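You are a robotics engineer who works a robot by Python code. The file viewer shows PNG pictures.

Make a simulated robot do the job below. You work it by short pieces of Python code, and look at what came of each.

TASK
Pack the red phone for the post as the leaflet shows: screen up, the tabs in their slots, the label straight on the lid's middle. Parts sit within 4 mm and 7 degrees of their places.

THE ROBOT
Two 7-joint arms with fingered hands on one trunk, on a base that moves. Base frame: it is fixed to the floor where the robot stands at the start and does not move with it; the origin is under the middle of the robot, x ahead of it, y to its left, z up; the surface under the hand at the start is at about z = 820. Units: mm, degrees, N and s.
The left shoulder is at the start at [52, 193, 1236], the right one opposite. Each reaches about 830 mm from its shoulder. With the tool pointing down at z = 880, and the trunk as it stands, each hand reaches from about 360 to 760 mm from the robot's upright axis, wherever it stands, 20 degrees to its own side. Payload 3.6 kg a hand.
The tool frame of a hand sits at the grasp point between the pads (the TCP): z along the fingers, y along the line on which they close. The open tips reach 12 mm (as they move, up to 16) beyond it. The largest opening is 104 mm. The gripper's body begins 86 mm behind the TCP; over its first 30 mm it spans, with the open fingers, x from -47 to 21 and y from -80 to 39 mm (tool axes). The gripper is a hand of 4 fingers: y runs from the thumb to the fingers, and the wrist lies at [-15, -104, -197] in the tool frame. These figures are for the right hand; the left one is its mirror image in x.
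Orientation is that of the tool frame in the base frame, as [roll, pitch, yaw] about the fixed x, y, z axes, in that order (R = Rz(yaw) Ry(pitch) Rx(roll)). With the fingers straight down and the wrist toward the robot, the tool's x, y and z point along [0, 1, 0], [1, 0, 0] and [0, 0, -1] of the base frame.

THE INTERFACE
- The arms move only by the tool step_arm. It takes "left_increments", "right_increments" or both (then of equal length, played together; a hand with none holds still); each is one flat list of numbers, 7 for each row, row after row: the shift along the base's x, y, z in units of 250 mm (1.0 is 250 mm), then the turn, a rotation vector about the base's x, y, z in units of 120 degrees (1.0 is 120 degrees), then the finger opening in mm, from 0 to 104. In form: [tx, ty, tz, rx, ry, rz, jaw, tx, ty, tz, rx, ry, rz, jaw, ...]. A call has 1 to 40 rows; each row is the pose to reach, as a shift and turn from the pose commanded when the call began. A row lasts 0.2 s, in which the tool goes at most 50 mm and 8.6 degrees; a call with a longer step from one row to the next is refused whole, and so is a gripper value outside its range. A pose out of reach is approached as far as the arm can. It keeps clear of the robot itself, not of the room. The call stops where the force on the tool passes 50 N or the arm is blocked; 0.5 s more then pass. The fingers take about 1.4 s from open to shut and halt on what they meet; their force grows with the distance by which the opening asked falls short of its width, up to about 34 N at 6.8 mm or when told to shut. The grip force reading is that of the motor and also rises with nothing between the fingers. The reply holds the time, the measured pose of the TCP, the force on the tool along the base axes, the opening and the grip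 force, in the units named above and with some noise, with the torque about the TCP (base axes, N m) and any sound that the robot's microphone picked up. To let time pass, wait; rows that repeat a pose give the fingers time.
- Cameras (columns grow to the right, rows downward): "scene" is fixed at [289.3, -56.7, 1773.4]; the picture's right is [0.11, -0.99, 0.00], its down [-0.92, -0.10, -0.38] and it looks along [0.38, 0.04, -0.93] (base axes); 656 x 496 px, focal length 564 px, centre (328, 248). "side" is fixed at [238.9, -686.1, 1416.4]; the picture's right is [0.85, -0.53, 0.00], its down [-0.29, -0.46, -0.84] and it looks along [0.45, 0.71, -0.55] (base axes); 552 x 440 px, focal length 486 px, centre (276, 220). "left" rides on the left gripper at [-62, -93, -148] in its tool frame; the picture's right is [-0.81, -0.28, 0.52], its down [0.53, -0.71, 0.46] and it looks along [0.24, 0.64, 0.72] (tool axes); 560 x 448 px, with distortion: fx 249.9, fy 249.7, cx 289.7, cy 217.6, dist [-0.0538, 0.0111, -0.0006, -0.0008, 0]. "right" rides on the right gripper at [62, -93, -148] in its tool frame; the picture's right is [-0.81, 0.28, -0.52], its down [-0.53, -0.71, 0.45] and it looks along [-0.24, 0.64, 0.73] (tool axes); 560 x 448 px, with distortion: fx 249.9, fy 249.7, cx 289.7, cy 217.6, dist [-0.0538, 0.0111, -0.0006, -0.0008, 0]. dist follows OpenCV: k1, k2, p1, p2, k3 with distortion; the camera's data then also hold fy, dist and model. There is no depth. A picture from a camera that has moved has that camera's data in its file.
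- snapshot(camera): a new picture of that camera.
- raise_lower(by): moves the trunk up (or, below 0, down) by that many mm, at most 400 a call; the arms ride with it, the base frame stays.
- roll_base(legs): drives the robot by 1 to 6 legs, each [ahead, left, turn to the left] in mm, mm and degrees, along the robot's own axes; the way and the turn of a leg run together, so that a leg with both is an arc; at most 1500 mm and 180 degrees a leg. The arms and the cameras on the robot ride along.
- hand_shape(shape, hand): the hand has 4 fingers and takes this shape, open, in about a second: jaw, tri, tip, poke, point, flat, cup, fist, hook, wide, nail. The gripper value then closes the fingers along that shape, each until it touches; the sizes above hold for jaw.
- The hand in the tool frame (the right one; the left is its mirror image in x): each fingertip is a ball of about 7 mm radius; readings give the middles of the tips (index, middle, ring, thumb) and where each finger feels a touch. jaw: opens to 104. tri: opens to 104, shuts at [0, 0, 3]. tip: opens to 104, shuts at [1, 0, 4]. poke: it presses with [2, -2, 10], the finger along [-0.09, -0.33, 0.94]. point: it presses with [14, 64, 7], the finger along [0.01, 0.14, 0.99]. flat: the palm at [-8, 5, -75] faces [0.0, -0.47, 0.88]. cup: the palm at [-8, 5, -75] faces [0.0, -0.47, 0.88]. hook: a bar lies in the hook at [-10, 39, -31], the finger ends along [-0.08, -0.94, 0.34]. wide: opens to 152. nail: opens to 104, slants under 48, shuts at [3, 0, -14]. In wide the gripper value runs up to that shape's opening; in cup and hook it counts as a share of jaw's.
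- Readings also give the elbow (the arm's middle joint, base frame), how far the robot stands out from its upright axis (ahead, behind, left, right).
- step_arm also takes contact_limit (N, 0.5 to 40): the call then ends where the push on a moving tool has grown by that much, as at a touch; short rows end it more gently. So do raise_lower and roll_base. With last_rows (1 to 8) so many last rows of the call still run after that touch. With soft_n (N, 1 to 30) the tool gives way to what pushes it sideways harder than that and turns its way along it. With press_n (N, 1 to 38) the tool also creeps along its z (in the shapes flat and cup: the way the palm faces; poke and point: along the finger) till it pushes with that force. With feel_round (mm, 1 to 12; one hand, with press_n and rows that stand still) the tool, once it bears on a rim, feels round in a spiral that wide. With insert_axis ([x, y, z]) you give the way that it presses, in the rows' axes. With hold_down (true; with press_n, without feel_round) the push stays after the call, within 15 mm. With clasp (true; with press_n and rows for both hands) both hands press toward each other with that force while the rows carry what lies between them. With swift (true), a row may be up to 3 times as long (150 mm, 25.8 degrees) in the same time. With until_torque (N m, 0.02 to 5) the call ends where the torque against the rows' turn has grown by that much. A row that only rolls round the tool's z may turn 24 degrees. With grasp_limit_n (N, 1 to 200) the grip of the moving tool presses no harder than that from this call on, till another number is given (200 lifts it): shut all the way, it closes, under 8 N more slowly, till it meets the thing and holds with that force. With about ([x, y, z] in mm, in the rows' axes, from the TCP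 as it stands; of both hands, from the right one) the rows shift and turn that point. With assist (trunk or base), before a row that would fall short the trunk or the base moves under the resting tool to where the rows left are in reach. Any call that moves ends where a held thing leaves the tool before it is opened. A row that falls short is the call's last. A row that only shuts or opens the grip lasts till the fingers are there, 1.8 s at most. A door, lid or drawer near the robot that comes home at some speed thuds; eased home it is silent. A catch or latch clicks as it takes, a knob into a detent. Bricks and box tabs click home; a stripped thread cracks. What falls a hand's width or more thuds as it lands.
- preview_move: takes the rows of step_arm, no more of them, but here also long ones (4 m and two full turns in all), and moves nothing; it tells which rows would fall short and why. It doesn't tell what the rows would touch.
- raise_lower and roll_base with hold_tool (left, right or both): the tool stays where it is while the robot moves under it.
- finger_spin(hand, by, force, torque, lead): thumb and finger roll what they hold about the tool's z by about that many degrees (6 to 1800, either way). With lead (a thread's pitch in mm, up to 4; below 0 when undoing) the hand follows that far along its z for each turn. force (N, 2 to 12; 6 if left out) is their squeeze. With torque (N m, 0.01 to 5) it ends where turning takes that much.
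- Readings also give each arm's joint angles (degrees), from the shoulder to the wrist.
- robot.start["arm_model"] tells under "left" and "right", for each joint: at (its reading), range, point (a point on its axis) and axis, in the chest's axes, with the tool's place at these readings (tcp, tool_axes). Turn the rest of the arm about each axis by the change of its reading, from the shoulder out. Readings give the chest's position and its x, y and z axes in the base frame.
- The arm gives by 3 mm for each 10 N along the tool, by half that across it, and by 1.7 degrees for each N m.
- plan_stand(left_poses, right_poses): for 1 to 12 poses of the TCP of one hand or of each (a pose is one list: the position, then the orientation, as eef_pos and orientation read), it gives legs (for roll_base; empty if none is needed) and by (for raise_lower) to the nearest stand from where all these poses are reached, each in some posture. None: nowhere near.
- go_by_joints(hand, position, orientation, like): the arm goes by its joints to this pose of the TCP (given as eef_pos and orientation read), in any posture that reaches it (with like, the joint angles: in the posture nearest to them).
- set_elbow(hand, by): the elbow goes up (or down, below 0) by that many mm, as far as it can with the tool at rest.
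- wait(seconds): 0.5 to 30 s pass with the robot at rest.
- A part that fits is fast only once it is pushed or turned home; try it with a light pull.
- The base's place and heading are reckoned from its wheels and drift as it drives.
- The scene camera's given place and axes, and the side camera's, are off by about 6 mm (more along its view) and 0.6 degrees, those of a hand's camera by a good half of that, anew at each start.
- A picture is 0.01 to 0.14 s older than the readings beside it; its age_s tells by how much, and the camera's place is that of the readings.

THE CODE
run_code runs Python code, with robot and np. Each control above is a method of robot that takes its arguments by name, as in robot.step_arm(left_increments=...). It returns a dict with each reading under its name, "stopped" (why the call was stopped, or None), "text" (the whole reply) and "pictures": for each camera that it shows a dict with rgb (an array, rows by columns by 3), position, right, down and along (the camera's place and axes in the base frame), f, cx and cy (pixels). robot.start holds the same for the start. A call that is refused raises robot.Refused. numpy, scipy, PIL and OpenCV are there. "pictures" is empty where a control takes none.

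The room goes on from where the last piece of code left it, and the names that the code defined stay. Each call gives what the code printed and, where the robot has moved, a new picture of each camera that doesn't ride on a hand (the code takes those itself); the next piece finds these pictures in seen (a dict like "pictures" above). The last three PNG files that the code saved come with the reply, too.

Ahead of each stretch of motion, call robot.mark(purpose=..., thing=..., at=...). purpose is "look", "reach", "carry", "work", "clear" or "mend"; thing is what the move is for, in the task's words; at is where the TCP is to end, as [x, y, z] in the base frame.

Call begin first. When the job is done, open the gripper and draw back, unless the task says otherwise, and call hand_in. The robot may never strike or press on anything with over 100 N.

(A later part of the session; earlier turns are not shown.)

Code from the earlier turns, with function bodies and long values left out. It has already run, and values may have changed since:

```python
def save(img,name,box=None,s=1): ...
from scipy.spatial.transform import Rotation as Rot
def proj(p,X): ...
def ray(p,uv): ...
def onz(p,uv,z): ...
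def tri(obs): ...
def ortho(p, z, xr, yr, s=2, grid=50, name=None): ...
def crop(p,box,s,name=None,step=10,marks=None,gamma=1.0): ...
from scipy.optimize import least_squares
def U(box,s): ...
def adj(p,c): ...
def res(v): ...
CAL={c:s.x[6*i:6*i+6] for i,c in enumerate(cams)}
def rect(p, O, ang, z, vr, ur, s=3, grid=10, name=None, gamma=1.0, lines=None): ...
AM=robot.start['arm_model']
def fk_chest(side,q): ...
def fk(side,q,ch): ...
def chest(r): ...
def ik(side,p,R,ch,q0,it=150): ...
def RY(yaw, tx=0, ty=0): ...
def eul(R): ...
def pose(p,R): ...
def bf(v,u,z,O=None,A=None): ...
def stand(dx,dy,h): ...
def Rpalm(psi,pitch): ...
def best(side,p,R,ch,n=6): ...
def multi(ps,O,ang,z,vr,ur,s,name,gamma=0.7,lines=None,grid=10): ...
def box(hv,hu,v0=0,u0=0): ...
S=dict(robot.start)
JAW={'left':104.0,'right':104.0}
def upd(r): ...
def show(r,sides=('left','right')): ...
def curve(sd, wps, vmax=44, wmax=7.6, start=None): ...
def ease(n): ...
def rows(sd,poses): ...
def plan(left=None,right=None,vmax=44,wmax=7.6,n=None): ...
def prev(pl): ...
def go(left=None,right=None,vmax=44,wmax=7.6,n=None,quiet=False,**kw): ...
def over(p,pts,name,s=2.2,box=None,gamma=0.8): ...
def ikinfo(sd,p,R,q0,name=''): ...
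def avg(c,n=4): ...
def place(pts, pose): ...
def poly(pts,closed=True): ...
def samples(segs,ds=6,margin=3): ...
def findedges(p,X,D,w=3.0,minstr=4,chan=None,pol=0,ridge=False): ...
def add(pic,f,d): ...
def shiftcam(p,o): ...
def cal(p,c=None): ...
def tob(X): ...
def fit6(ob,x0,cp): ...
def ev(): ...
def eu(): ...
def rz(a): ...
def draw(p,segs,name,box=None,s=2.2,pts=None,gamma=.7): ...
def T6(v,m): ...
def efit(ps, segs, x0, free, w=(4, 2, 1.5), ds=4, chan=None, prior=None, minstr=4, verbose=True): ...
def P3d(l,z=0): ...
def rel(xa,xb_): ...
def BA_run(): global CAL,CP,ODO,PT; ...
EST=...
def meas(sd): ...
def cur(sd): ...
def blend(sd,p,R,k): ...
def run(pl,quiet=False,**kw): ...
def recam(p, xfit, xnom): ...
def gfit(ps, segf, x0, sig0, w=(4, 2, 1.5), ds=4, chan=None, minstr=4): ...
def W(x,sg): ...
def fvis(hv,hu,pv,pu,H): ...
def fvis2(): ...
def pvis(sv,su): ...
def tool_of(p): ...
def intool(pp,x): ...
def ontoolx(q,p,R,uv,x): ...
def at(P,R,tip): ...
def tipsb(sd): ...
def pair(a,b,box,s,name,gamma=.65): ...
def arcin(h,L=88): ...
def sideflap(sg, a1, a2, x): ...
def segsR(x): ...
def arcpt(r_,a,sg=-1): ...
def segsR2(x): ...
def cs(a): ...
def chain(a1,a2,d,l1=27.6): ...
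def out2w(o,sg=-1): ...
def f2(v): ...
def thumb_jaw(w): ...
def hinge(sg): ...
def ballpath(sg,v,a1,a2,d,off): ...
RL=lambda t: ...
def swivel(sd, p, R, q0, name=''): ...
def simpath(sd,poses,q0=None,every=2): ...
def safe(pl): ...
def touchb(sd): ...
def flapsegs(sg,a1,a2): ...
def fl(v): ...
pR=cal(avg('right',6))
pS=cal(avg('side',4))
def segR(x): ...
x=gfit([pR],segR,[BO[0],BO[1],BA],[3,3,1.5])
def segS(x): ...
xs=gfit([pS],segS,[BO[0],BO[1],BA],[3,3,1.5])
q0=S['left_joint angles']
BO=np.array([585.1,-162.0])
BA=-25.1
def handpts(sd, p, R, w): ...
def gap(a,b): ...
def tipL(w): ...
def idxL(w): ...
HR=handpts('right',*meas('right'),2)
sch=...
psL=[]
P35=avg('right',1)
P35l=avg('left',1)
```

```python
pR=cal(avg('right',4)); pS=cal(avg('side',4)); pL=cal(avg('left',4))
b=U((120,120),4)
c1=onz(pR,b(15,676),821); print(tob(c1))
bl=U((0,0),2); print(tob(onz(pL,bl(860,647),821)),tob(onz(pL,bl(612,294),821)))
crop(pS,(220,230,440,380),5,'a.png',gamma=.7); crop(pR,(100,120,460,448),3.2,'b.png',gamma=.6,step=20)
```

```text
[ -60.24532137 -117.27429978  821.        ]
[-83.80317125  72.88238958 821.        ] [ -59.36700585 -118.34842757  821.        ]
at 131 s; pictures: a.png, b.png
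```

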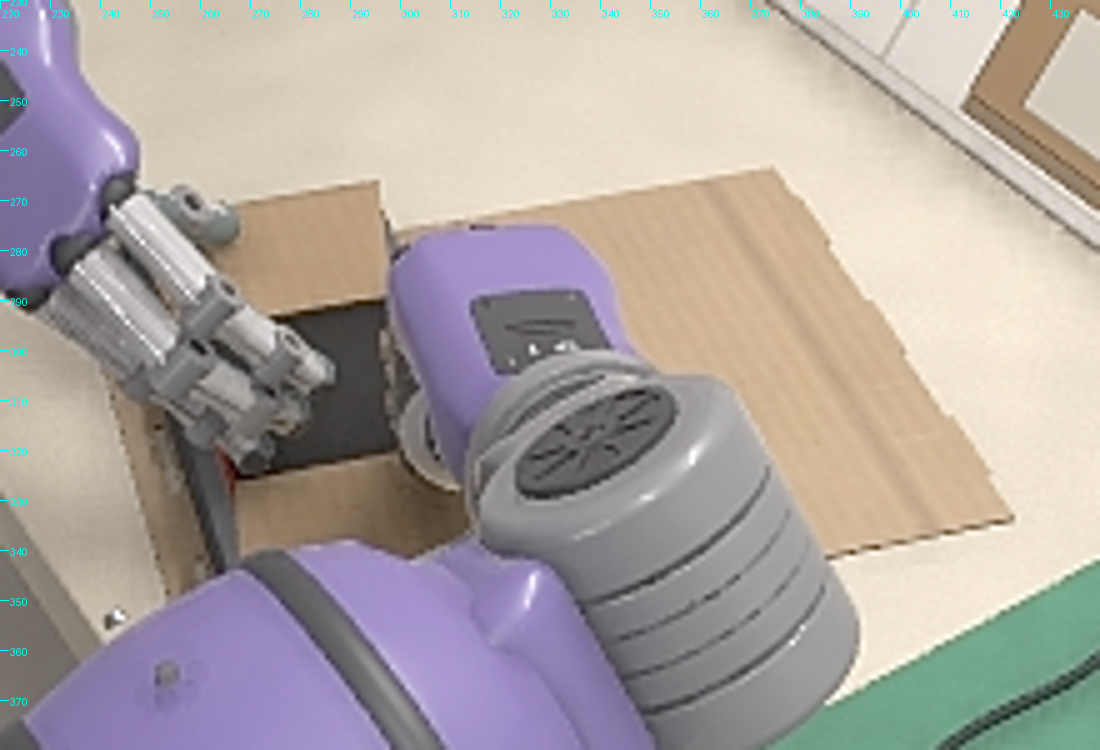

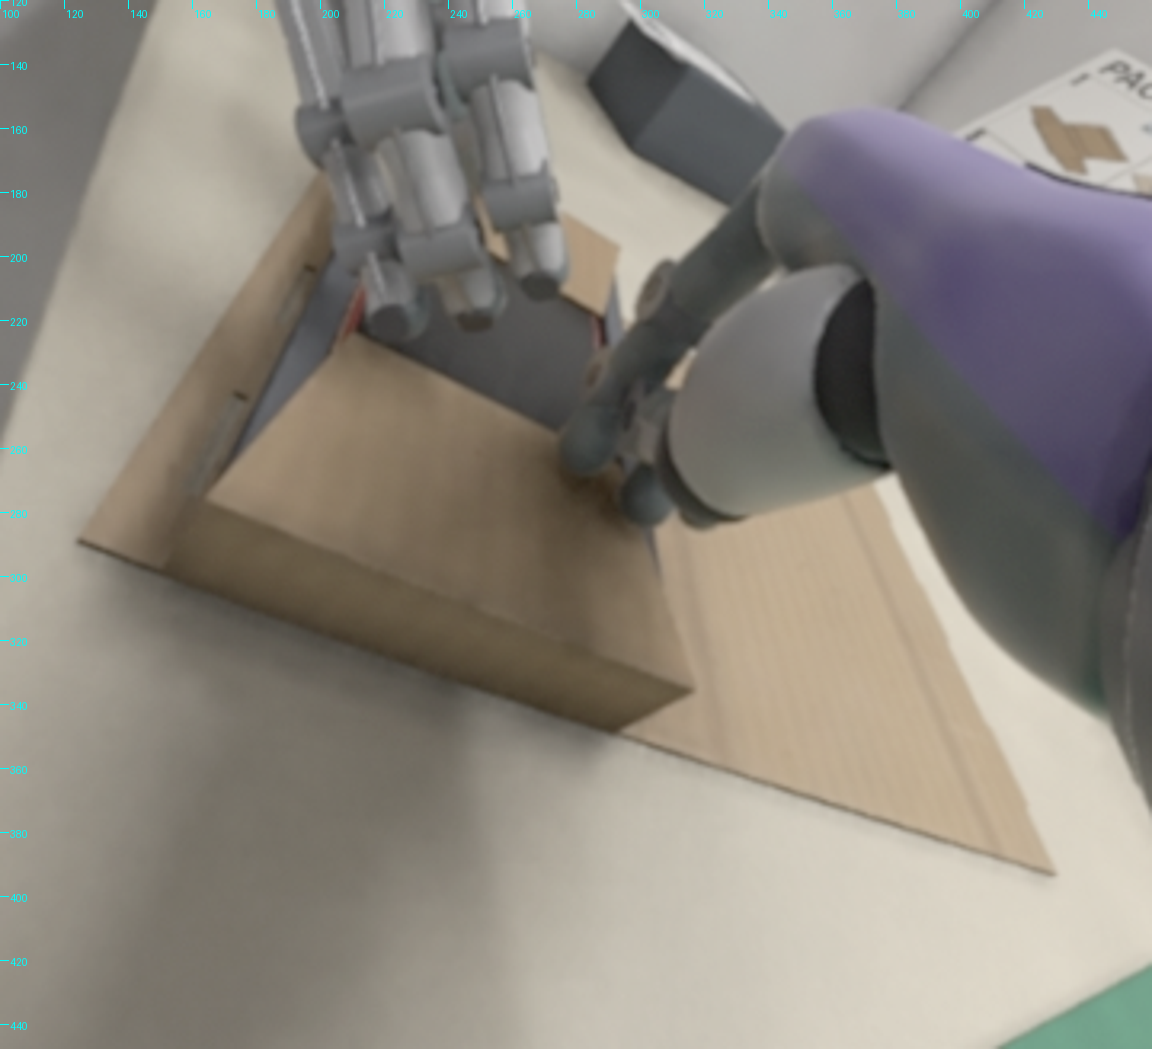

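```python
BO0,BA0=BO.copy(),BA
cA=bf(-59.8,-117.8,821); cB=bf(-83.8,72.9,821); A1=np.degrees(np.arctan2(*(cB-cA)[[1,0]]))-90; O1=((cA+cB)/2)[:2]+63.9*cs(A1); print(O1,A1)
def segR(x):
    f=lambda v,u,z=821.0: bf(v,u,z,x[:2],x[2])
    return [[(f(-63.9,-93,821.4),f(-63.9,70,821.4)),(f(56,-95.8,820.8),f(210,-95.8,820.8)),(f(213,-93,821.4),f(213,-78,821.4)),(f(213,-46,821.4),f(213,-16,821.4)),(f(213,16,821.4),f(213,46,821.4))]]
x=gfit([pR],segR,[*O1,A1],[3,3,1.5],w=(6,3,1.5)); print(x)
xs=gfit([pS],lambda x:[segS(x)[0][1:]],[*O1,A1],[3,3,1.5],w=(5,3,1.5)); print(xs)
BO=(x[:2]+xs[:2])/2; BA=(x[2]+xs[2])/2; print(BO,BA,BO-BO0)
tipsb('left'); tipsb('right')
def flapW(sg,a1,a2):
    k=95.8+27.6*np.cos(np.radians(a1)); kz=820.8+27.6*np.sin(np.radians(a1)); e=k+60.4*np.cos(np.radians(a2)); ez=kz+60.4*np.sin(np.radians(a2))
    return dict(hf=bf(-49.7,sg*95.8,820.8),hb=bf(49.7,sg*95.8,820.8),kf=bf(-49.7,sg*k,kz+.8),kb=bf(49.7,sg*k,kz+.8),ef=bf(-37.5,sg*e,ez+.8),eb=bf(37.5,sg*e,ez+.8))
def fsegs(d): return [(d['hf'],d['kf']),(d['kf'],d['ef']),(d['ef'],d['eb']),(d['eb'],d['kb']),(d['kb'],d['kf']),(d['kb'],d['hb'])]
b3=U((100,120),3.2)
ob=[(pR,b3(208,497),'kf'),(pR,b3(694,690),'kb'),(pR,b3(357,333),'ef')]
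s=least_squares(lambda a:np.concatenate([proj(p,flapW(-1,*a)[k])-np.array(o) for p,o,k in ob]),[85,180]); print('right',s.x,s.fun.round(1)); aR=s.x
ob=[(pL,bl(727,690),'kf'),(pL,bl(644,812),'kb'),(pL,bl(640,530),'ef'),(pR,b3(620,247),'kb'),(pR,b3(603,317),'eb')]
s=least_squares(lambda a:np.concatenate([proj(p,flapW(1,*a)[k])-np.array(o) for p,o,k in ob]),[85,180]); print('left',s.x,s.fun.round(1)); aL=s.x
print({k:tob(v).round(1) for k,v in flapW(-1,*aR).items()})
draw(pL,fsegs(flapW(1,*aL))+fsegs(flapW(-1,*aR)),'a.png',(240,130,460,448),3.6)
```

```text
[ 571.35453226 -171.54115289] -17.926916733252938
   seg res [(0, 40, 0.1), (1, 38, 0.0), (2, 3, -1.0), (3, 7, -0.9), (4, 7, -0.9)]
[ 570.7280813  -171.10533996  -17.66269446]
   seg res [(0, 27, 0.2), (1, 9, -0.5), (2, 3, -0.1), (3, 7, -0.1), (4, 7, 0.1), (5, 3, 0.2)]
[ 571.63872994 -171.65019371  -17.99258969]
[ 571.18340562 -171.37776684] -17.827642074149658 [-13.91659438  -9.37776684]
left thumb [-12.4  63.9 856.1] index [-29.4 -37.6 856.9]
right thumb [ 30.8 -42.9 866.2] index [ 21.6 -52.1 854.6]
right [ 80.1674878  181.19256674] [-0.3 -0.4  1.1  0.3 -1.  -0.7]
left [ 94.59895146 181.89891115] [ 0.5  0.2 -1.4  1.1 -0.2 -1.3  0.8  1.2  0.3  0.4]
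{'hf': array([-49.7, -95.8, 820.8]), 'hb': array([ 49.7, -95.8, 820.8]), 'kf': array([ -49.7, -100.5,  848.8]), 'kb': array([  49.7, -100.5,  848.8]), 'ef': array([-37.5, -40.1, 847.5]), 'eb': array([ 37.5, -40.1, 847.5])}
at 131 s; pictures: a.png
```

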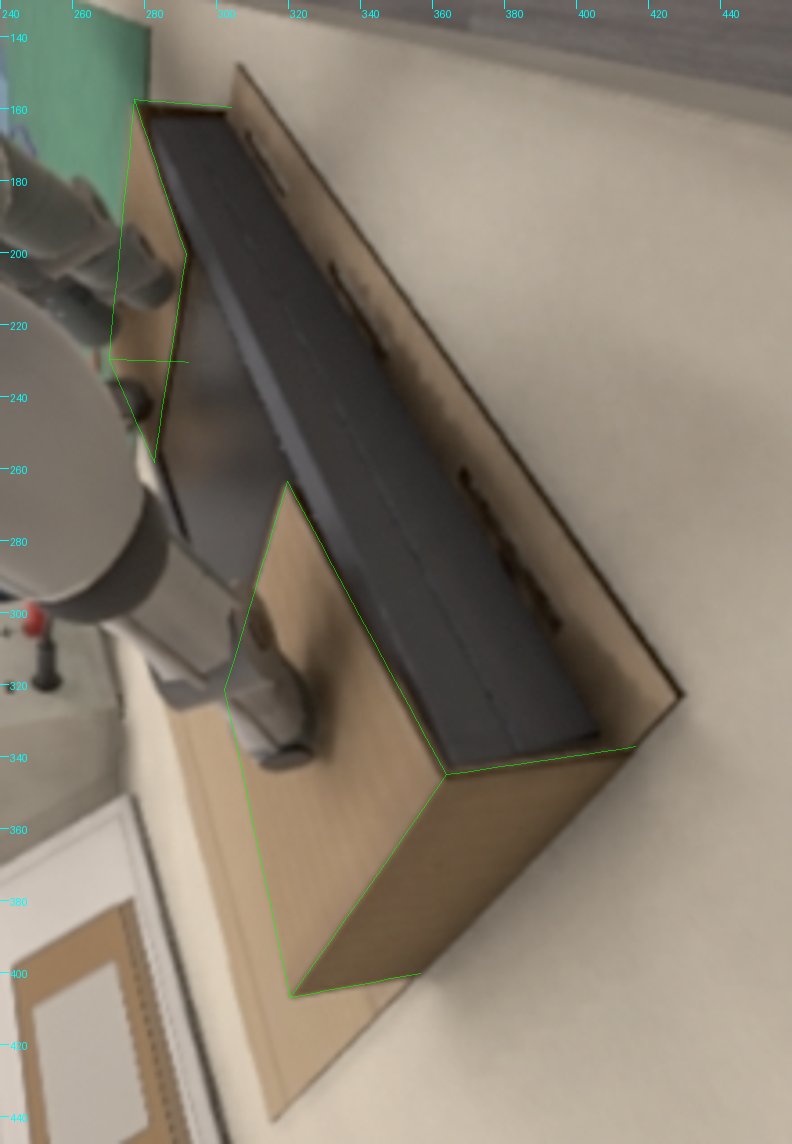

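```python
p,R=meas('left'); th=p+R@np.array(S['left_fingertips'][3])
HR=handpts('right',*meas('right'),2)
def axrot(ax,a): return Rot.from_rotvec(np.radians(a)*np.array(ax,float)/np.linalg.norm(ax)).as_matrix()
R1=axrot(ev(),-1.2)@R; R2=axrot(ev(),0.3)@R
T1=np.array([0.5,-55,3.9]); T2=np.array([0.5,-58,3.9])
psL=[(at(th+[0,0,.6],R1,T1),R1,102),(at(th+[0,0,.6],R1,T2),R1,104),(at(th+[0,0,-.5],R2,T2),R2,104)]
for p_,R_,w in psL: print(tob(p_+R_@np.array([-5.6,w/2+6.3,3.6])).round(1),gap(handpts('left',p_,R_,w),HR))
robot.mark(purpose='work',thing='both side flaps of the box',at=[float(v) for v in psL[-1][0]])
r=run(safe({'left':psL})); tipsb('left'); touchb('left')
P36=avg('right',1); P36l=avg('left',1)
crop(P36,(120,120,400,380),4,'a.png',gamma=.6); crop(P36l,(240,130,460,448),3.6,'b.png',gamma=.65,step=20)
```

```text
[-30.8 -47.  860.5] (np.float64(22.3), 24, 2)
[-31.3 -50.9 860.8] (np.float64(24.7), 24, 2)
[-31.3 -51.  856.7] (np.float64(23.3), 24, 1)
left elbow y max 157 err 0.001 q end [  15.   14.  -29.  122.   46.  -61. -101.]
t 132.7 stopped None
  left [553.6, -158.8, 859.3] [175.9, -48.3, -22.0] F [-0.9, -1.1, 0.6] M [0.03, 0.01, 0.01] w 97.2 0.0 
     q [15.5, 13.7, -29.2, 121.1, 46.6, -60.8, -100.8] elb [238.5, 155.6, 926.6] tips [[-5.9, 53.1, 4.1], [11.0, 58.9, 4.4], [27.9, 59.2, 0.5], [-0.4, -61.0, 1.0]]
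  > left_touch: [-, -, -, [-6.2, -60.6, 5.6]]
  > right_still pressing with: 16
  > right_touch: [[6.9, 5.1, 1.4], [-9.7, -5.1, 1.2], -, -]
  > left joints allow a turn about the tool's z of: [200.0, -40.0]
  > stops so far: 1
left thumb [-12.4  66.9 855.4] index [-28.2 -46.3 854.7]
touch [-12.9  66.2 848.1]
at 133 s; pictures: scene, side, a.png, b.png
```

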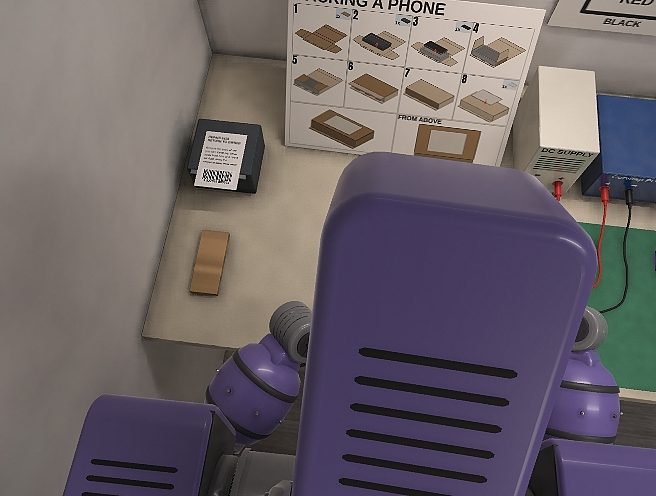

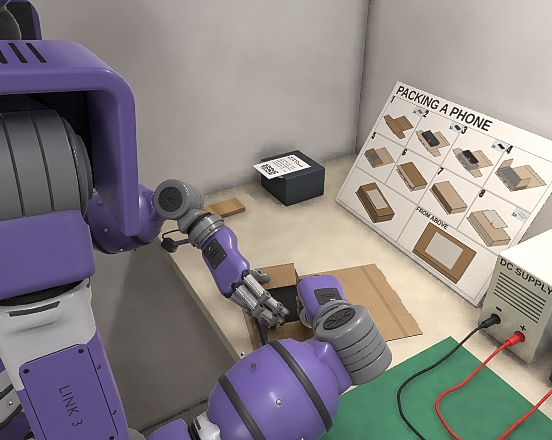

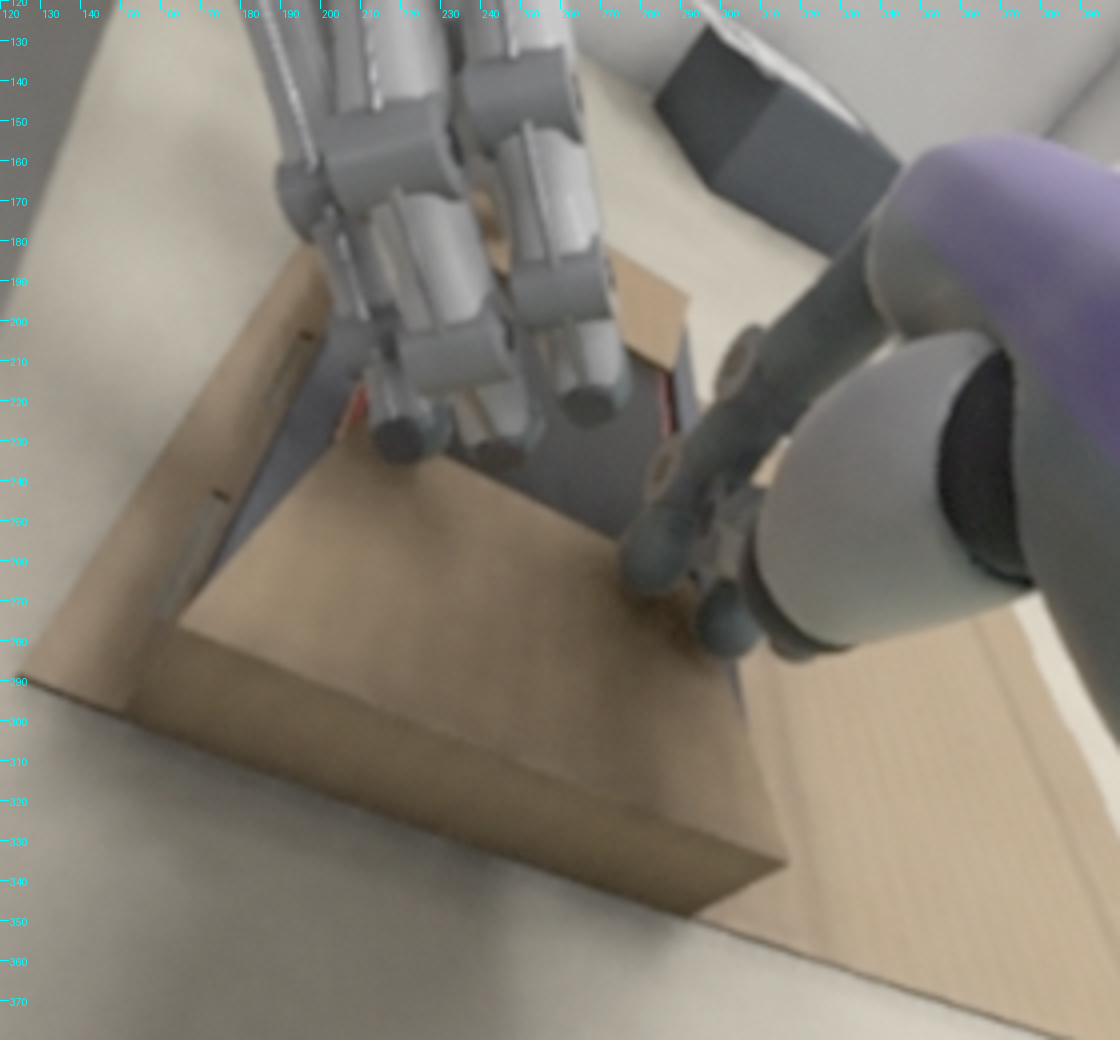

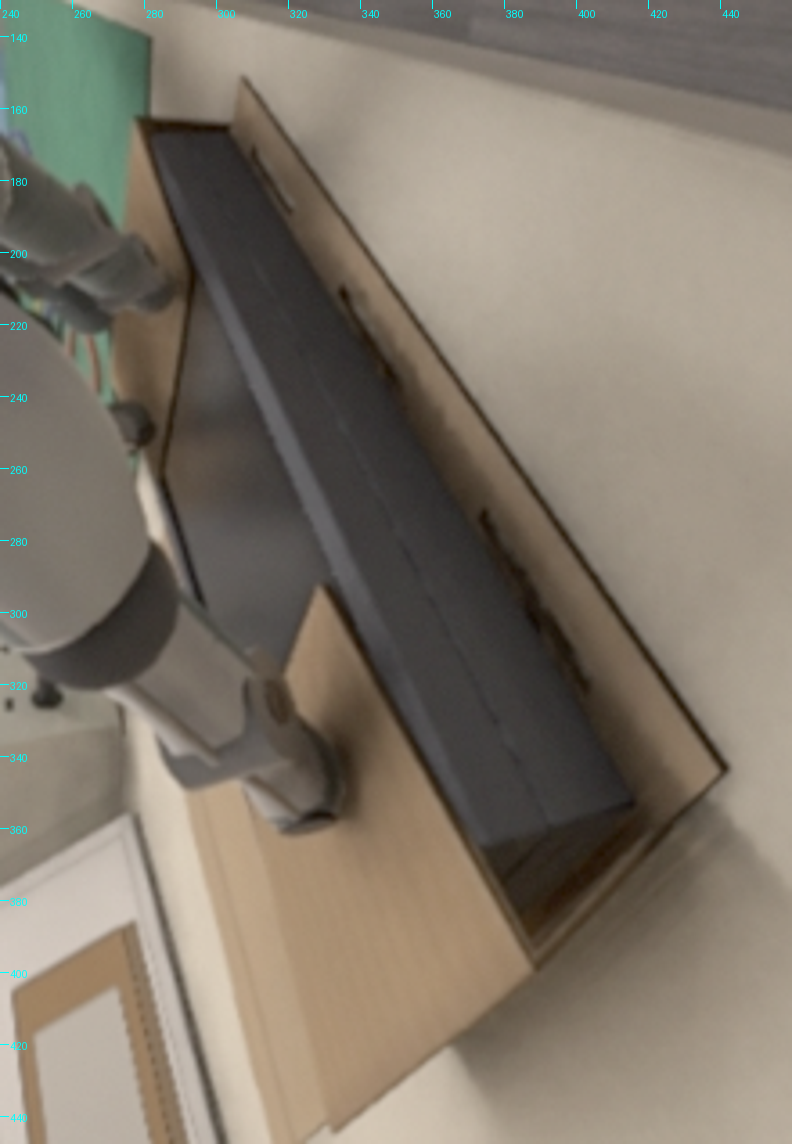

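```python
p,R=meas('left'); T=np.array(S['left_fingertips'][3]); th=p+R@T
R1=axrot(ev(),-1.3)@R
psL=[(at(th-1.5*eu(),R1,T),R1,104),(at(th-6*eu(),R1,T),R1,104),(at(th-6.5*eu()+[0,0,-.5],R,T),R,104)]
EST['left']=(p,R)
r=run(safe({'left':psL}),quiet=True); tipsb('left')
p,R=cur('left')
try:
    r=run({'left':[(p,R,104)]*6},press_n=18,insert_axis=[0,0,-1],hold_down=True); tipsb('left'); touchb('left')
except robot.Refused as e: print('refused',e)
P36=avg('right',1); P36l=avg('left',1)
crop(P36,(120,120,400,380),4,'a.png',gamma=.6); crop(P36l,(240,130,460,448),3.6,'b.png',gamma=.65,step=20)
```

```text
left elbow y max 154 err 0.001 q end [  16.   13.  -30.  121.   45.  -61. -100.]
left thumb [-13.5  55.1 856.3] index [-28.8 -52.6 853.9]
t 136.3 stopped None
  left [548.9, -165.2, 855.4] [176.0, -49.0, -21.9] F [-5.0, 3.2, 19.5] M [0.09, -0.05, 0.02] w 92.6 0.1 
     q [14.4, 12.6, -29.7, 120.8, 45.1, -59.9, -101.7] elb [231.9, 147.7, 927.9] tips [[-3.8, 59.6, 2.9], [11.0, 58.9, 4.4], [27.9, 59.2, 0.5], [4.3, -56.3, 0.4]]
  > left_mean force: [-3.26, 1.64, 13.98]
  > left_still pressing with: 18
  > left_touch: [[-8.4, 64.2, 7.2], -, -, [0.4, -62.7, 8.5]]
  > right_mean force: [0.9, -2.78, 16.61]
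  > right_still pressing with: 16
  > right_touch: [[7.6, 4.9, 1.7], [-9.4, -4.5, 2.1], -, -]
  > left joints allow a turn about the tool's z of: [200.0, -40.0]
  > stops so far: 1
left thumb [-13.   54.6 855.8] index [-30.8 -60.2 853.4]
touch [-31.1 -65.1 847.3]
touch [ -8.8  60.1 847.3]
at 138 s; pictures: scene, side, a.png, b.png
```

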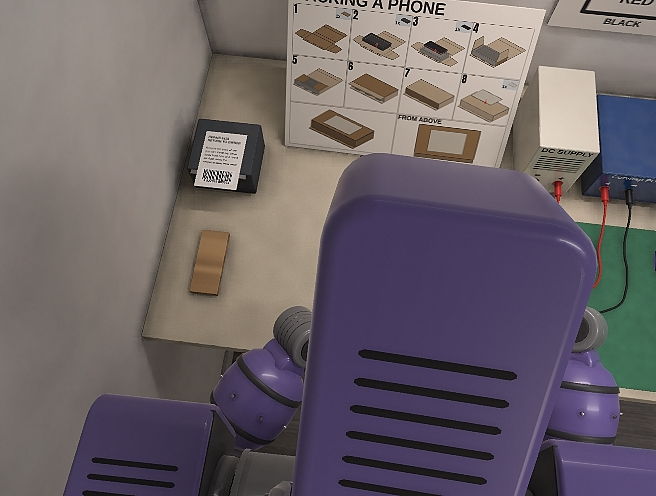

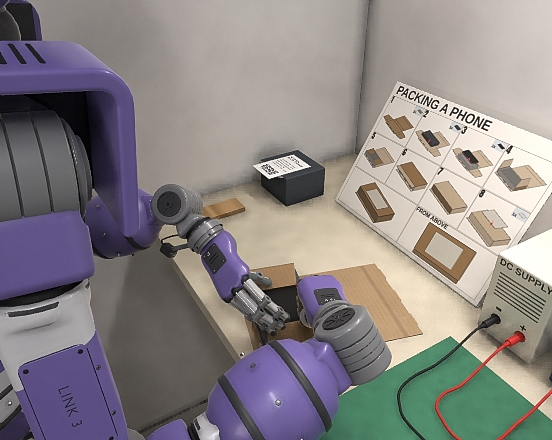

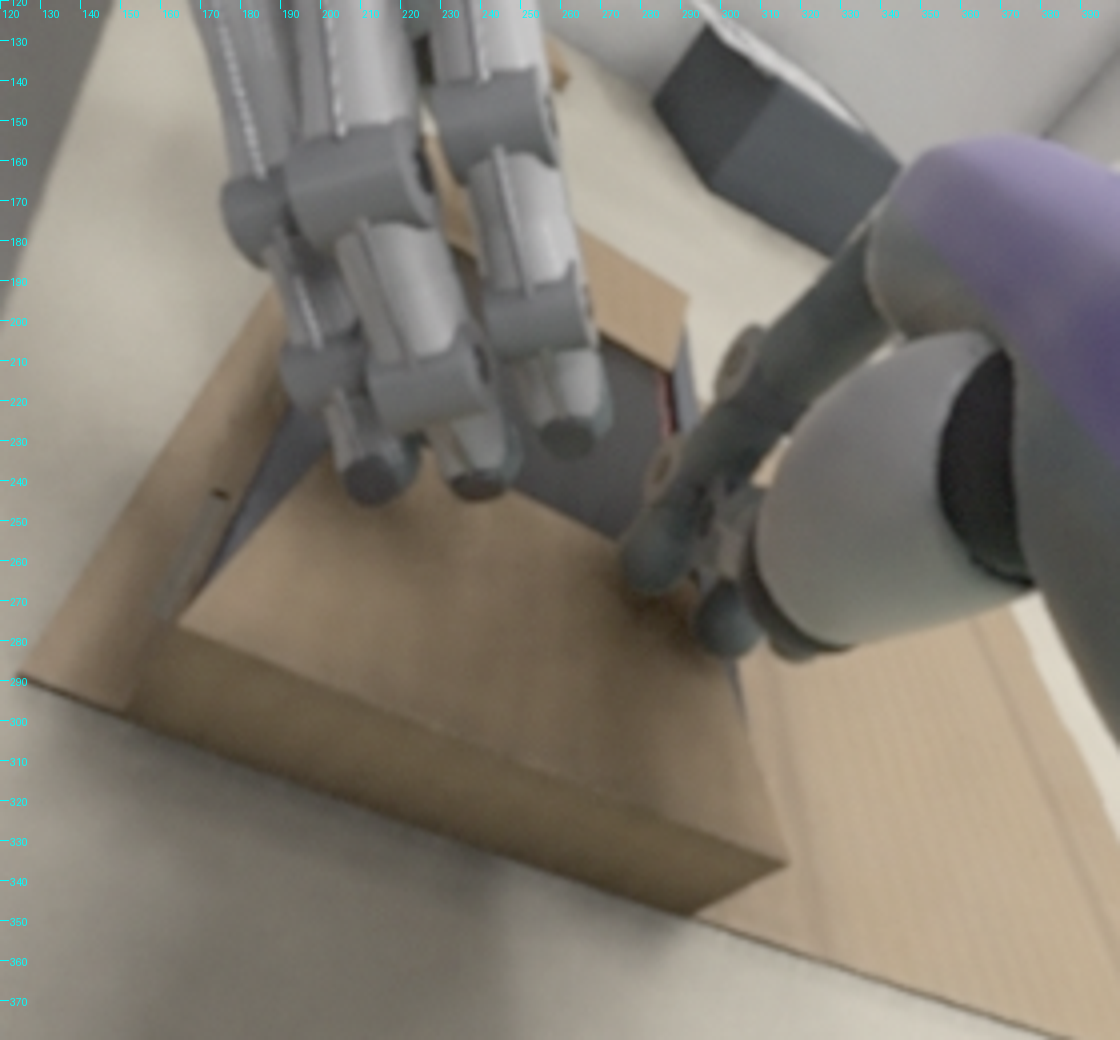

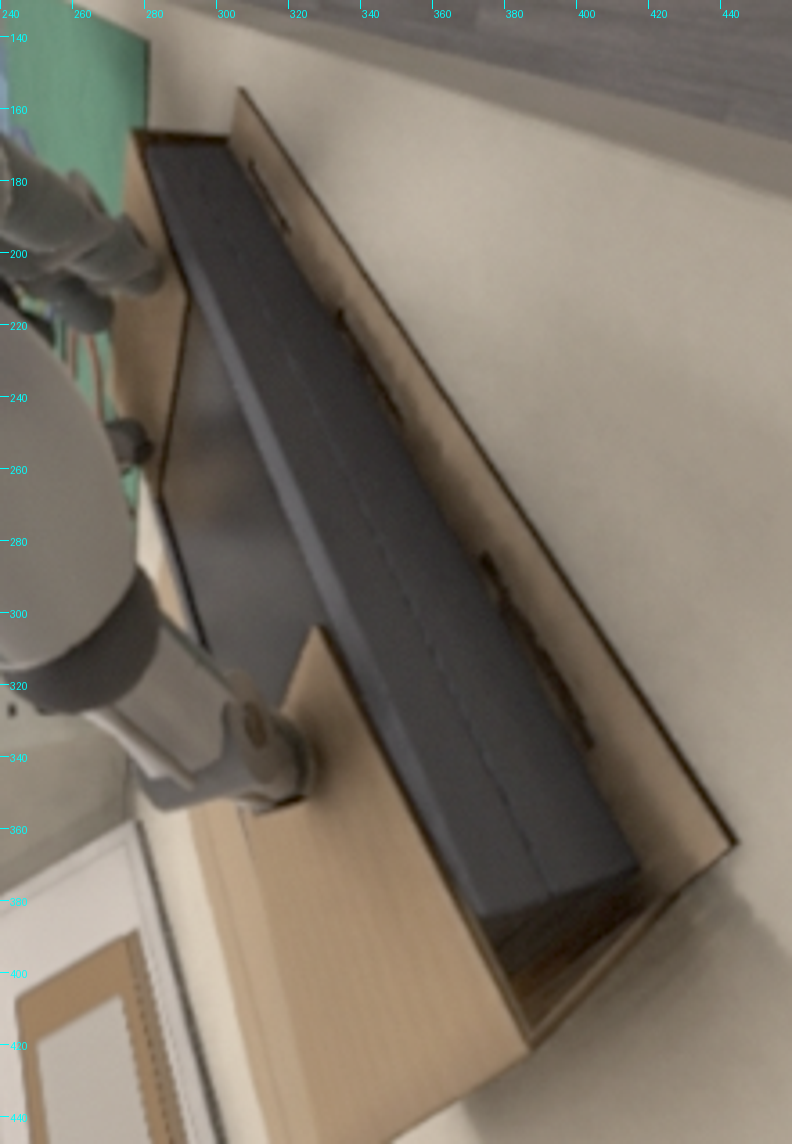

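```python
NAIL=np.array([0.8,29.5,-0.3]); IDX=np.array([0.8,33.9,-9.3])
UP=-31
def lidpt(a1,a2,d,off=0,u=0):
    o=31*cs(a1)+d*cs(a2)+off*cs(a2-90); return bf(50.7+o[0],u,820.8+o[1])
Rn=lambda tx,ty=0: RY(90+BA,tx,ty)
pr,Rr=cur('right')
pl=plan(right=[(pr+[0,0,22]+6*ev(),Rr,30),(bf(120,-55,895),RY(120,-8),60),(at(bf(222,UP,850),Rn(5),NAIL),Rn(5),70)])
o=simpath('right',pl['right'],every=3); prev(pl)
HL=handpts('left',*meas('left'),104)
print([gap(handpts('right',*x_),HL)[0] for x_ in pl['right']])
q=o[-1][0]
for a2,tx,ty in((0,5,0),(20,4,0),(40,0,0),(60,-6,0),(75,-12,0),(88,-18,0),(88,-18,20),(88,-18,-20),(88,5,0)):
    R=Rn(tx,ty); p=at(lidpt(0,a2,131.4,0,UP),R,NAIL); qq=ikinfo('right',p,R,q,f'{a2} {tx} {ty}'); print('    gap',gap(handpts('right',p,R,54),HL))
    if ty==0 and tx!=5: q=qq
def Rb(back,tx=-25): return axrot(eu(),back)@RY(180+BA,tx)
print((rz(-BA)@Rb(35)[:,2]).round(2))
q=S['right_joint angles']
for v,z,bk in((165,835,35),(90,829,35),(58,848,15),(75,930,10),(-10,925,0),(-30,860,0)):
    R=Rb(bk); p=at(bf(v,-35,z),R,thumb_jaw(70)); ikinfo('right',p,R,q,f'{v} {z} {bk}')
```

```text
0 [ 15.  17.   8. 113.  74. -79. -63.] 0.001 [ 237. -385.  939.]
    3 [ 17.  16.   8. 119.  62. -78. -47.] 0.0 [ 250. -382.  938.]
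    6 [ 26.  13.   3. 118.  37. -81. -24.] 0.0 [ 299. -363.  938.]
    9 [ 33.   6.  -2. 113.  13. -85.  -6.] 0.0 [ 338. -321.  940.]
    12 [ 40.  -2.  -3. 100.  -7. -86.  11.] 0.0 [ 372. -279.  952.]
    14 [ 43.  -4.  -3.  94. -14. -85.  19.] 0.0 [ 386. -265.  959.]
rows {'right': 15} every row is in reach
right fingertips at the last pose, as now bent (base frame): [[748.0, -255.0, 842.0], [738.0, -269.0, 846.0], [740.0, -287.0, 843.0], [758.0, -267.0, 847.0]]
[np.float64(22.5), np.float64(24.2), np.float64(28.8), np.float64(40.1), np.float64(55.9), np.float64(72.3), np.float64(84.5), np.float64(91.8), np.float64(98.1), np.float64(104.9), np.float64(112.2), np.float64(120.2), np.float64(129.1), np.float64(136.7), np.float64(140.8)]
0 5 0 err 0.0 [ 40.  -4.  -4.  92. -15. -81.  20.] elbow [ 371. -264.  952.] wrist [ 649. -246. 1029.]
    gap (np.float64(117.6), 67, 24)
20 4 0 err 0.0 [ 41.  -5.  -4. 100. -15. -89.  19.] elbow [ 374. -261.  954.] wrist [ 638. -242. 1072.]
    gap (np.float64(126.1), 41, 24)
40 0 0 err 0.0 [ 38.  -6.  -7. 111. -18. -93.  18.] elbow [ 359. -256.  948.] wrist [ 603. -231. 1102.]
    gap (np.float64(114.9), 41, 24)
60 -6 0 err 0.0 [ 31.  -6. -12. 123. -23. -94.  19.] elbow [ 326. -252.  938.] wrist [ 551. -214. 1117.]
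    gap (np.float64(93.0), 36, 24)
75 -12 0 err 0.0 [ 24.  -5. -17. 131. -29. -90.  21.] elbow [ 286. -253.  929.] wrist [ 503. -199. 1113.]
    gap (np.float64(72.3), 36, 24)
88 -18 0 err 0.0 [ 16.  -4. -23. 136. -36. -84.  26.] elbow [ 240. -259.  926.] wrist [ 460. -185. 1098.]
    gap (np.float64(51.3), 41, 32)
88 -18 20 err 0.0 [  9.   2. -11. 141.  -9. -71.  31.] elbow [ 205. -296.  926.] wrist [ 445. -250. 1082.]
    gap (np.float64(49.3), 41, 31)
88 -18 -20 err 0.0 [ 22.  -8. -32. 125. -58. -93.  21.] elbow [ 271. -234.  930.] wrist [ 483. -120. 1092.]
    gap (np.float64(14.8), 71, 68)
88 5 0 err 0.0 [  33.  -12.  -12.  130.  -26. -112.   12.] elbow [ 334. -220.  946.] wrist [ 528. -207. 1160.]
    gap (np.float64(66.3), 36, 31)
[-0.52  0.42 -0.74]
165 835 35 err 0.038 [ 75.  13.  -5.  16.  77. -91. -74.] elbow [ 520. -355. 1105.] wrist [ 761. -418.  958.]
90 829 35 err 0.0 [ 50.  14.  -3.  59.  81. -93. -55.] elbow [ 414. -366.  986.] wrist [ 699. -397.  947.]
58 848 15 err 0.001 [ 34.  15.  -1.  92.  77. -87. -55.] elbow [ 338. -373.  950.] wrist [ 624. -373.  993.]
75 930 10 err 0.0 [ 39.  17.  -0. 102.  77. -90. -46.] elbow [ 363. -384.  963.] wrist [ 628. -375. 1080.]
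-10 925 0 err 0.0 [ 21.  16.   1. 126.  71. -86. -46.] elbow [ 272. -377.  938.] wrist [ 522. -340. 1080.]
-30 860 0 err 0.001 [ 13.  14.  -0. 121.  69. -80. -58.] elbow [ 227. -364.  933.] wrist [ 503. -334. 1015.]
at 140 s; pictures: scene, side
```

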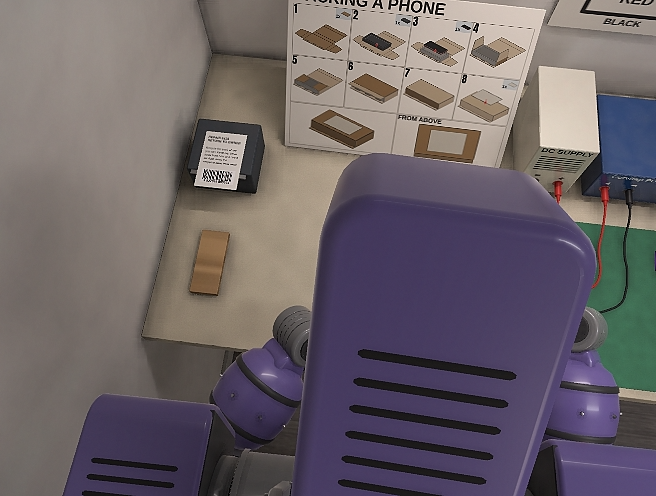

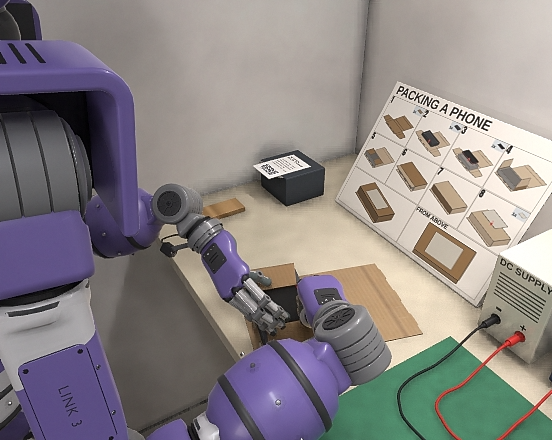

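```python
robot.mark(purpose='reach',thing='lid of the box',at=[float(v) for v in at(bf(218,UP,820),Rn(5),NAIL)])
pl=plan(right=[(pr+[0,0,22]+6*ev(),Rr,30),(bf(120,-55,895),RY(120,-8),65),(at(bf(220,UP,848),Rn(5),NAIL),Rn(5),90)])
r=run(pl)
r=upd(robot.hand_shape(shape='nail',hand='right')); JAW['right']=104
r=go(right=[(at(bf(220,UP,832),Rn(5),NAIL),Rn(5),54)],n=4); tipsb('right'); tipsb('left')
pR=cal(avg('right',4)); pL=cal(avg('left',2)); pS=cal(avg('side',3))
crop(pR,(0,0,560,448),2.2,'a.png',gamma=.65,step=20); crop(pL,(200,80,500,448),3,'b.png',gamma=.65,step=20)
```

```text
t 144.7 stopped None
  right [742.4, -259.9, 841.9] [-174.8, -0.1, 72.0] F [0.5, 0.0, 0.0] M [-0.03, -0.01, 0.03] w 60.7 0.0 
     q [45.2, 11.5, -20.3, 93.2, -0.2, -86.4, 36.9] elb [396.3, -343.2, 967.9] tips [[6.2, 42.3, 4.5], [-11.9, 39.7, 4.7], [-27.5, 41.6, 0.7], [0.5, -41.8, 2.5]]
  > left_still pressing with: 18
  > left_touch: [[-10.4, 63.6, 6.4], -, -, [0.1, -62.9, 8.1]]
  > right joints allow a turn about the tool's z of: [100.0, -120.0]
  > stops so far: 1
t 148.3 stopped None
  right [743.0, -259.6, 833.6] [-174.8, -0.1, 72.1] F [0.4, -0.2, -0.6] M [0.01, 0.01, 0.03] w 54.2 0.0 
     q [45.5, 12.7, -22.1, 91.9, 0.9, -84.9, 38.6] elb [393.9, -349.8, 965.8] tips [[0.4, 33.2, -10.3], [-9.8, -3.9, -46.6], [-25.0, -7.7, -54.2], [0.7, -35.5, -9.4]]
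  > left_still pressing with: 18
  > left_touch: [[-10.2, 62.4, 7.5], -, -, [-0.2, -63.7, 7.3]]
  > right joints allow a turn about the tool's z of: [90.0, -120.0]
  > stops so far: 1
right thumb [156.1 -30.7 846.2] index [224.6 -31.  840.8]
left thumb [-12.6  55.1 856.1] index [-32.3 -57.6 853.2]
at 154 s; pictures: scene, side, a.png, b.png
```

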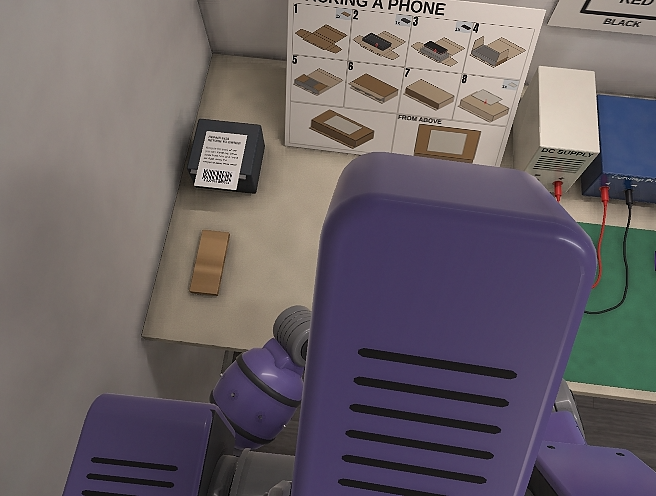

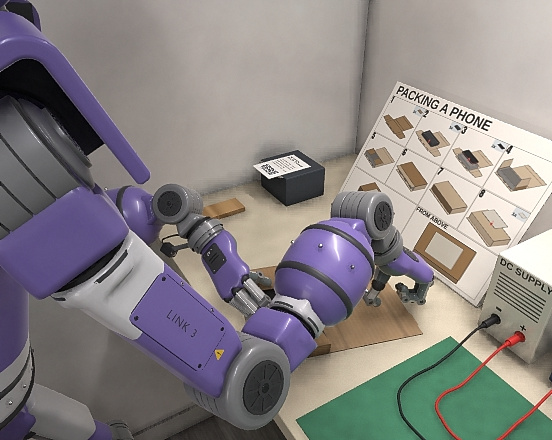

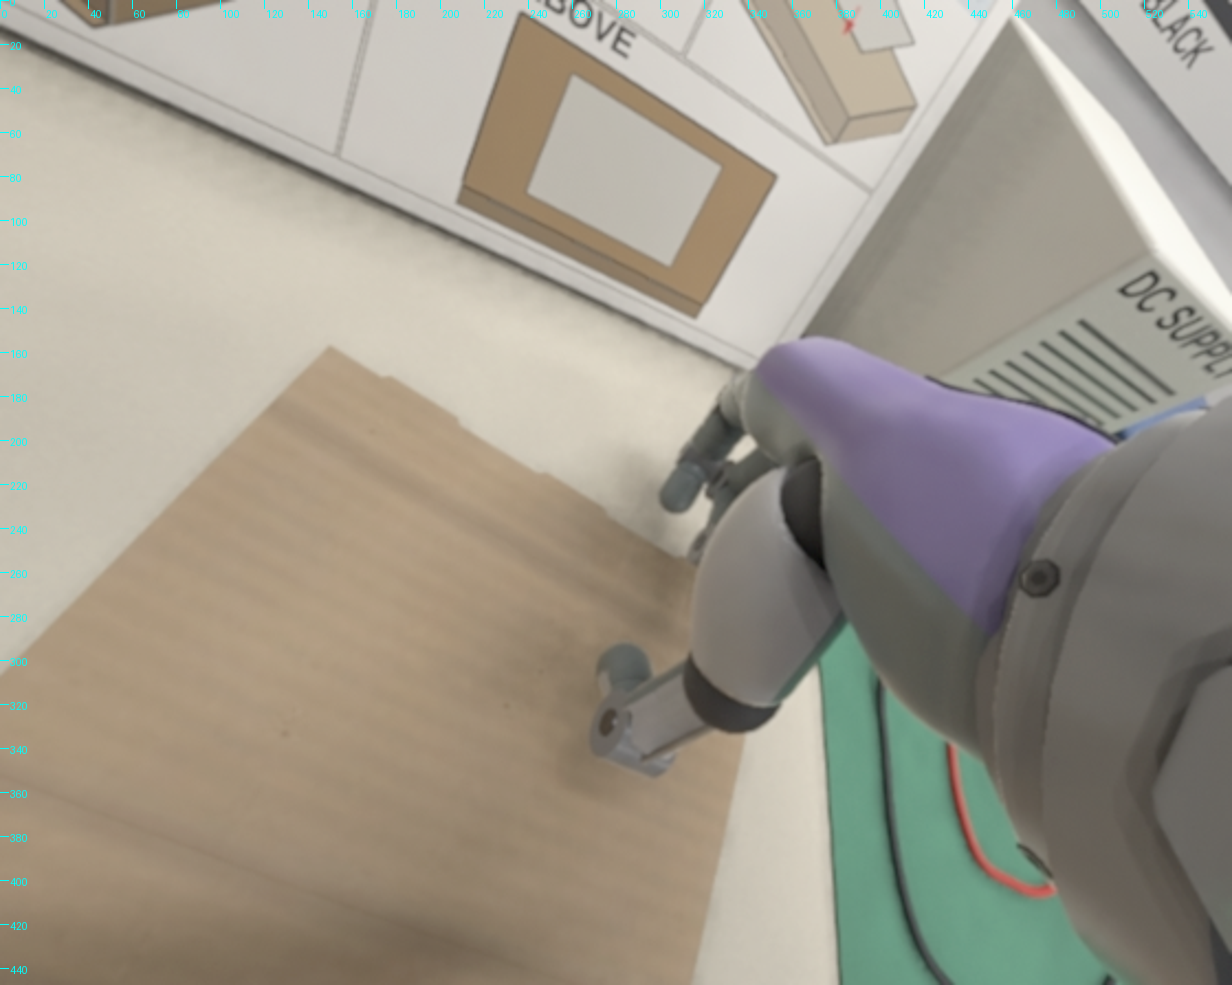

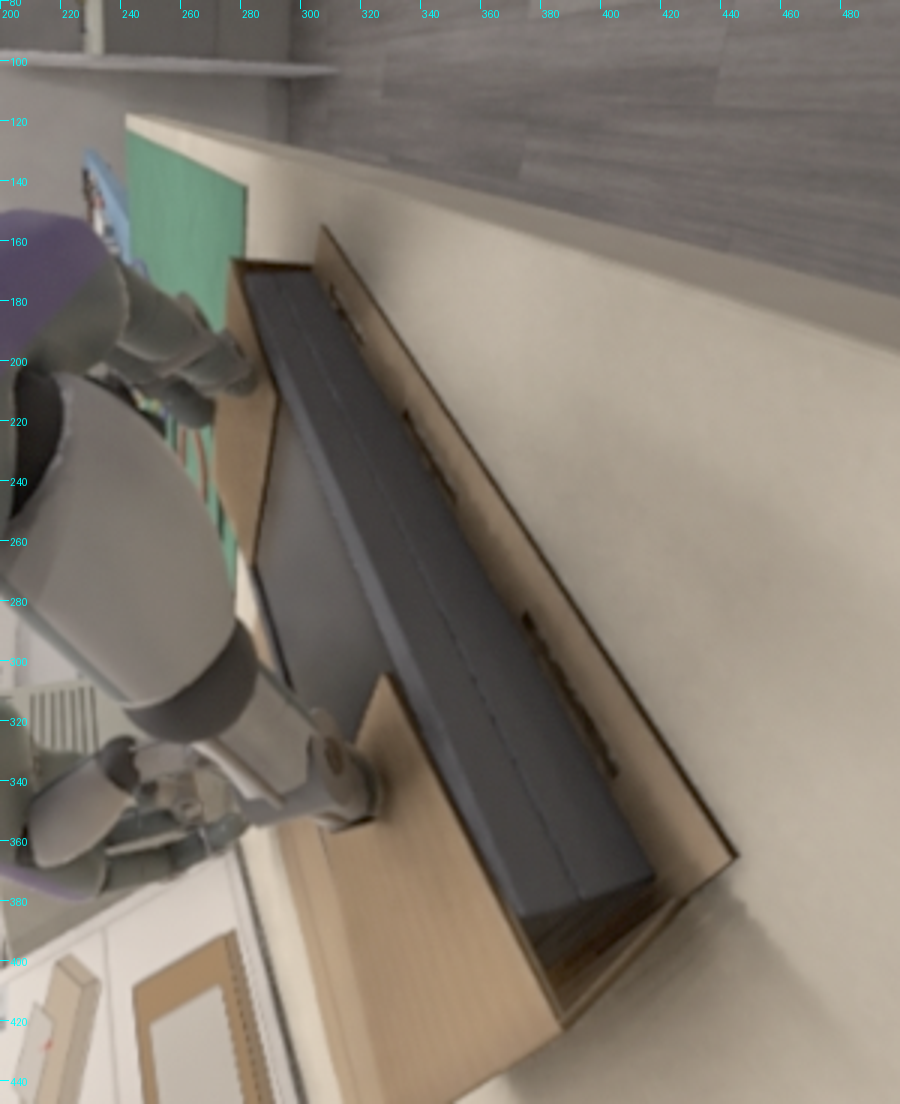

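```python
def segF(x):
    f=lambda v,u,z=821.4: bf(v,u,z,x[:2],x[2])
    return [[(f(110,95.8),f(210,95.8)),(f(80,-95.8),f(135,-95.8)),(f(213,-44),f(213,-16)),(f(213,16),f(213,46)),(f(213,78),f(213,94))]]
x=gfit([pR],segF,[*BO,BA],[3,3,1.0],w=(5,3,1.5)); print(x, tob(bf(213,UP,821,x[:2],x[2])))
ve=tob(bf(213,UP,821,x[:2],x[2]))[0]
assert abs(ve-213)<2.5
R5=Rn(5)
r=go(right=[(at(bf(ve+5.5,UP,825),R5,NAIL),R5,54),(at(bf(ve+5,UP,821.3),R5,NAIL),R5,54)],n=3,quiet=True); tipsb('right')
robot.mark(purpose='work',thing='lid of the box',at=[float(v) for v in at(bf(ve,UP,820),R5,NAIL)])
p,R=cur('right')
r=run({'right':[(p,R,54)]*4},press_n=4); tipsb('right'); touchb('right')
```

```text
seg res [(0, 24, 0.0), (1, 10, -0.1), (2, 6, 0.0), (3, 7, 0.0), (4, 4, 0.0)]
[ 570.88410363 -173.61676071  -17.67866113] [213.48043457 -32.66916562 821.        ]
right thumb [155.1 -31.2 835.7] index [223.6 -31.6 830.3]
t 158.8 stopped None
  right [742.8, -259.4, 819.5] [-175.3, -0.3, 72.0] F [-0.4, -1.4, 5.0] M [-0.03, -0.14, 0.0] w 53.8 0.0 
     q [44.5, 12.7, -22.2, 90.6, 0.2, -82.3, 39.1] elb [388.5, -349.5, 966.4] tips [[0.4, 33.2, -10.3], [-9.8, -3.9, -46.6], [-25.0, -7.7, -54.2], [0.7, -35.5, -9.4]]
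  > left_mean force: [-1.8, 1.6, 18.33]
  > left_still pressing with: 18
  > left_touch: [[-10.3, 63.8, 7.2], -, -, [0.5, -62.9, 9.1]]
  > right_mean force: [0.38, -0.42, 2.25]
  > right_touch: [[3.6, 31.3, -2.0], -, -, -]
  > right joints allow a turn about the tool's z of: [90.0, -120.0]
  > stops so far: 1
right thumb [155.7 -30.5 831.8] index [224.3 -31.  827. ]
touch [221.7 -27.7 818.9]
at 159 s; pictures: scene, side
```

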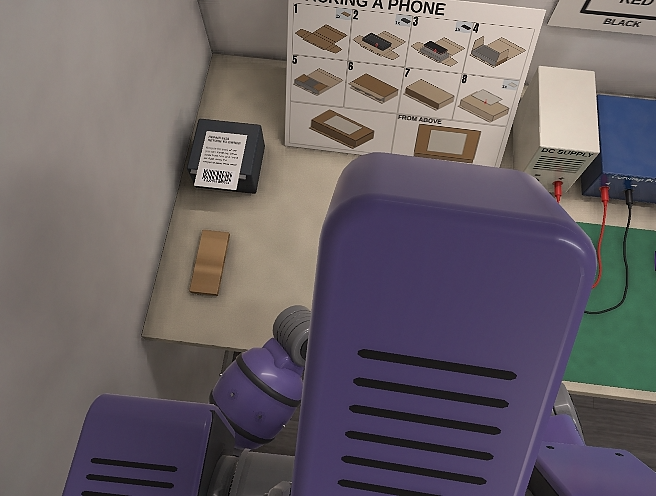

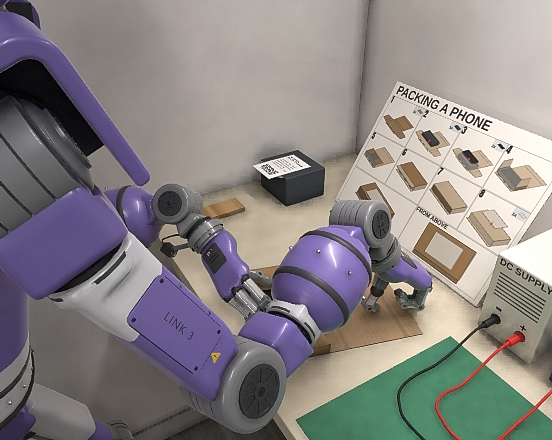

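```python
p,R=cur('right')
r=run({'right':[(p-d*ev(),R,54) for d in (2,4,5.5,7,8.2,9.4,10.5,10.5)]},press_n=4,contact_limit=6); tipsb('right'); touchb('right'); tipsb('left')
def Fb(sd,key='_wrist_force'): return (rz(-BA)@np.array(S[sd+key],float)).round(1)
print(Fb('right'),Fb('left'))
```

```text
t 163.2 stopped None
  right [733.0, -257.6, 821.2] [-175.3, -0.3, 72.0] F [3.7, -1.1, 3.7] M [0.02, -0.1, 0.03] w 54.7 0.0 
     q [43.1, 12.8, -22.4, 93.1, -0.3, -83.5, 39.5] elb [384.6, -351.4, 962.8] tips [[1.1, 34.8, -9.0], [-9.8, -3.9, -46.6], [-25.0, -7.7, -54.2], [0.7, -35.5, -9.4]]
  > left_still pressing with: 18
  > left_touch: [[-10.0, 62.0, 7.6], -, -, [0.7, -64.7, 6.7]]
  > right_touch: [[1.6, 32.7, -2.7], -, -, -]
  > right joints allow a turn about the tool's z of: [100.0, -120.0]
  > stops so far: 1
right thumb [145.8 -31.8 833.5] index [215.9 -31.6 827.3]
touch [213.3 -31.  821.2]
left thumb [-11.9  55.  853.9] index [-31.3 -57.9 854.2]
[3.9 0.1 3.7] [-2.1 -2.3 19. ]
at 164 s; pictures: scene, side
```

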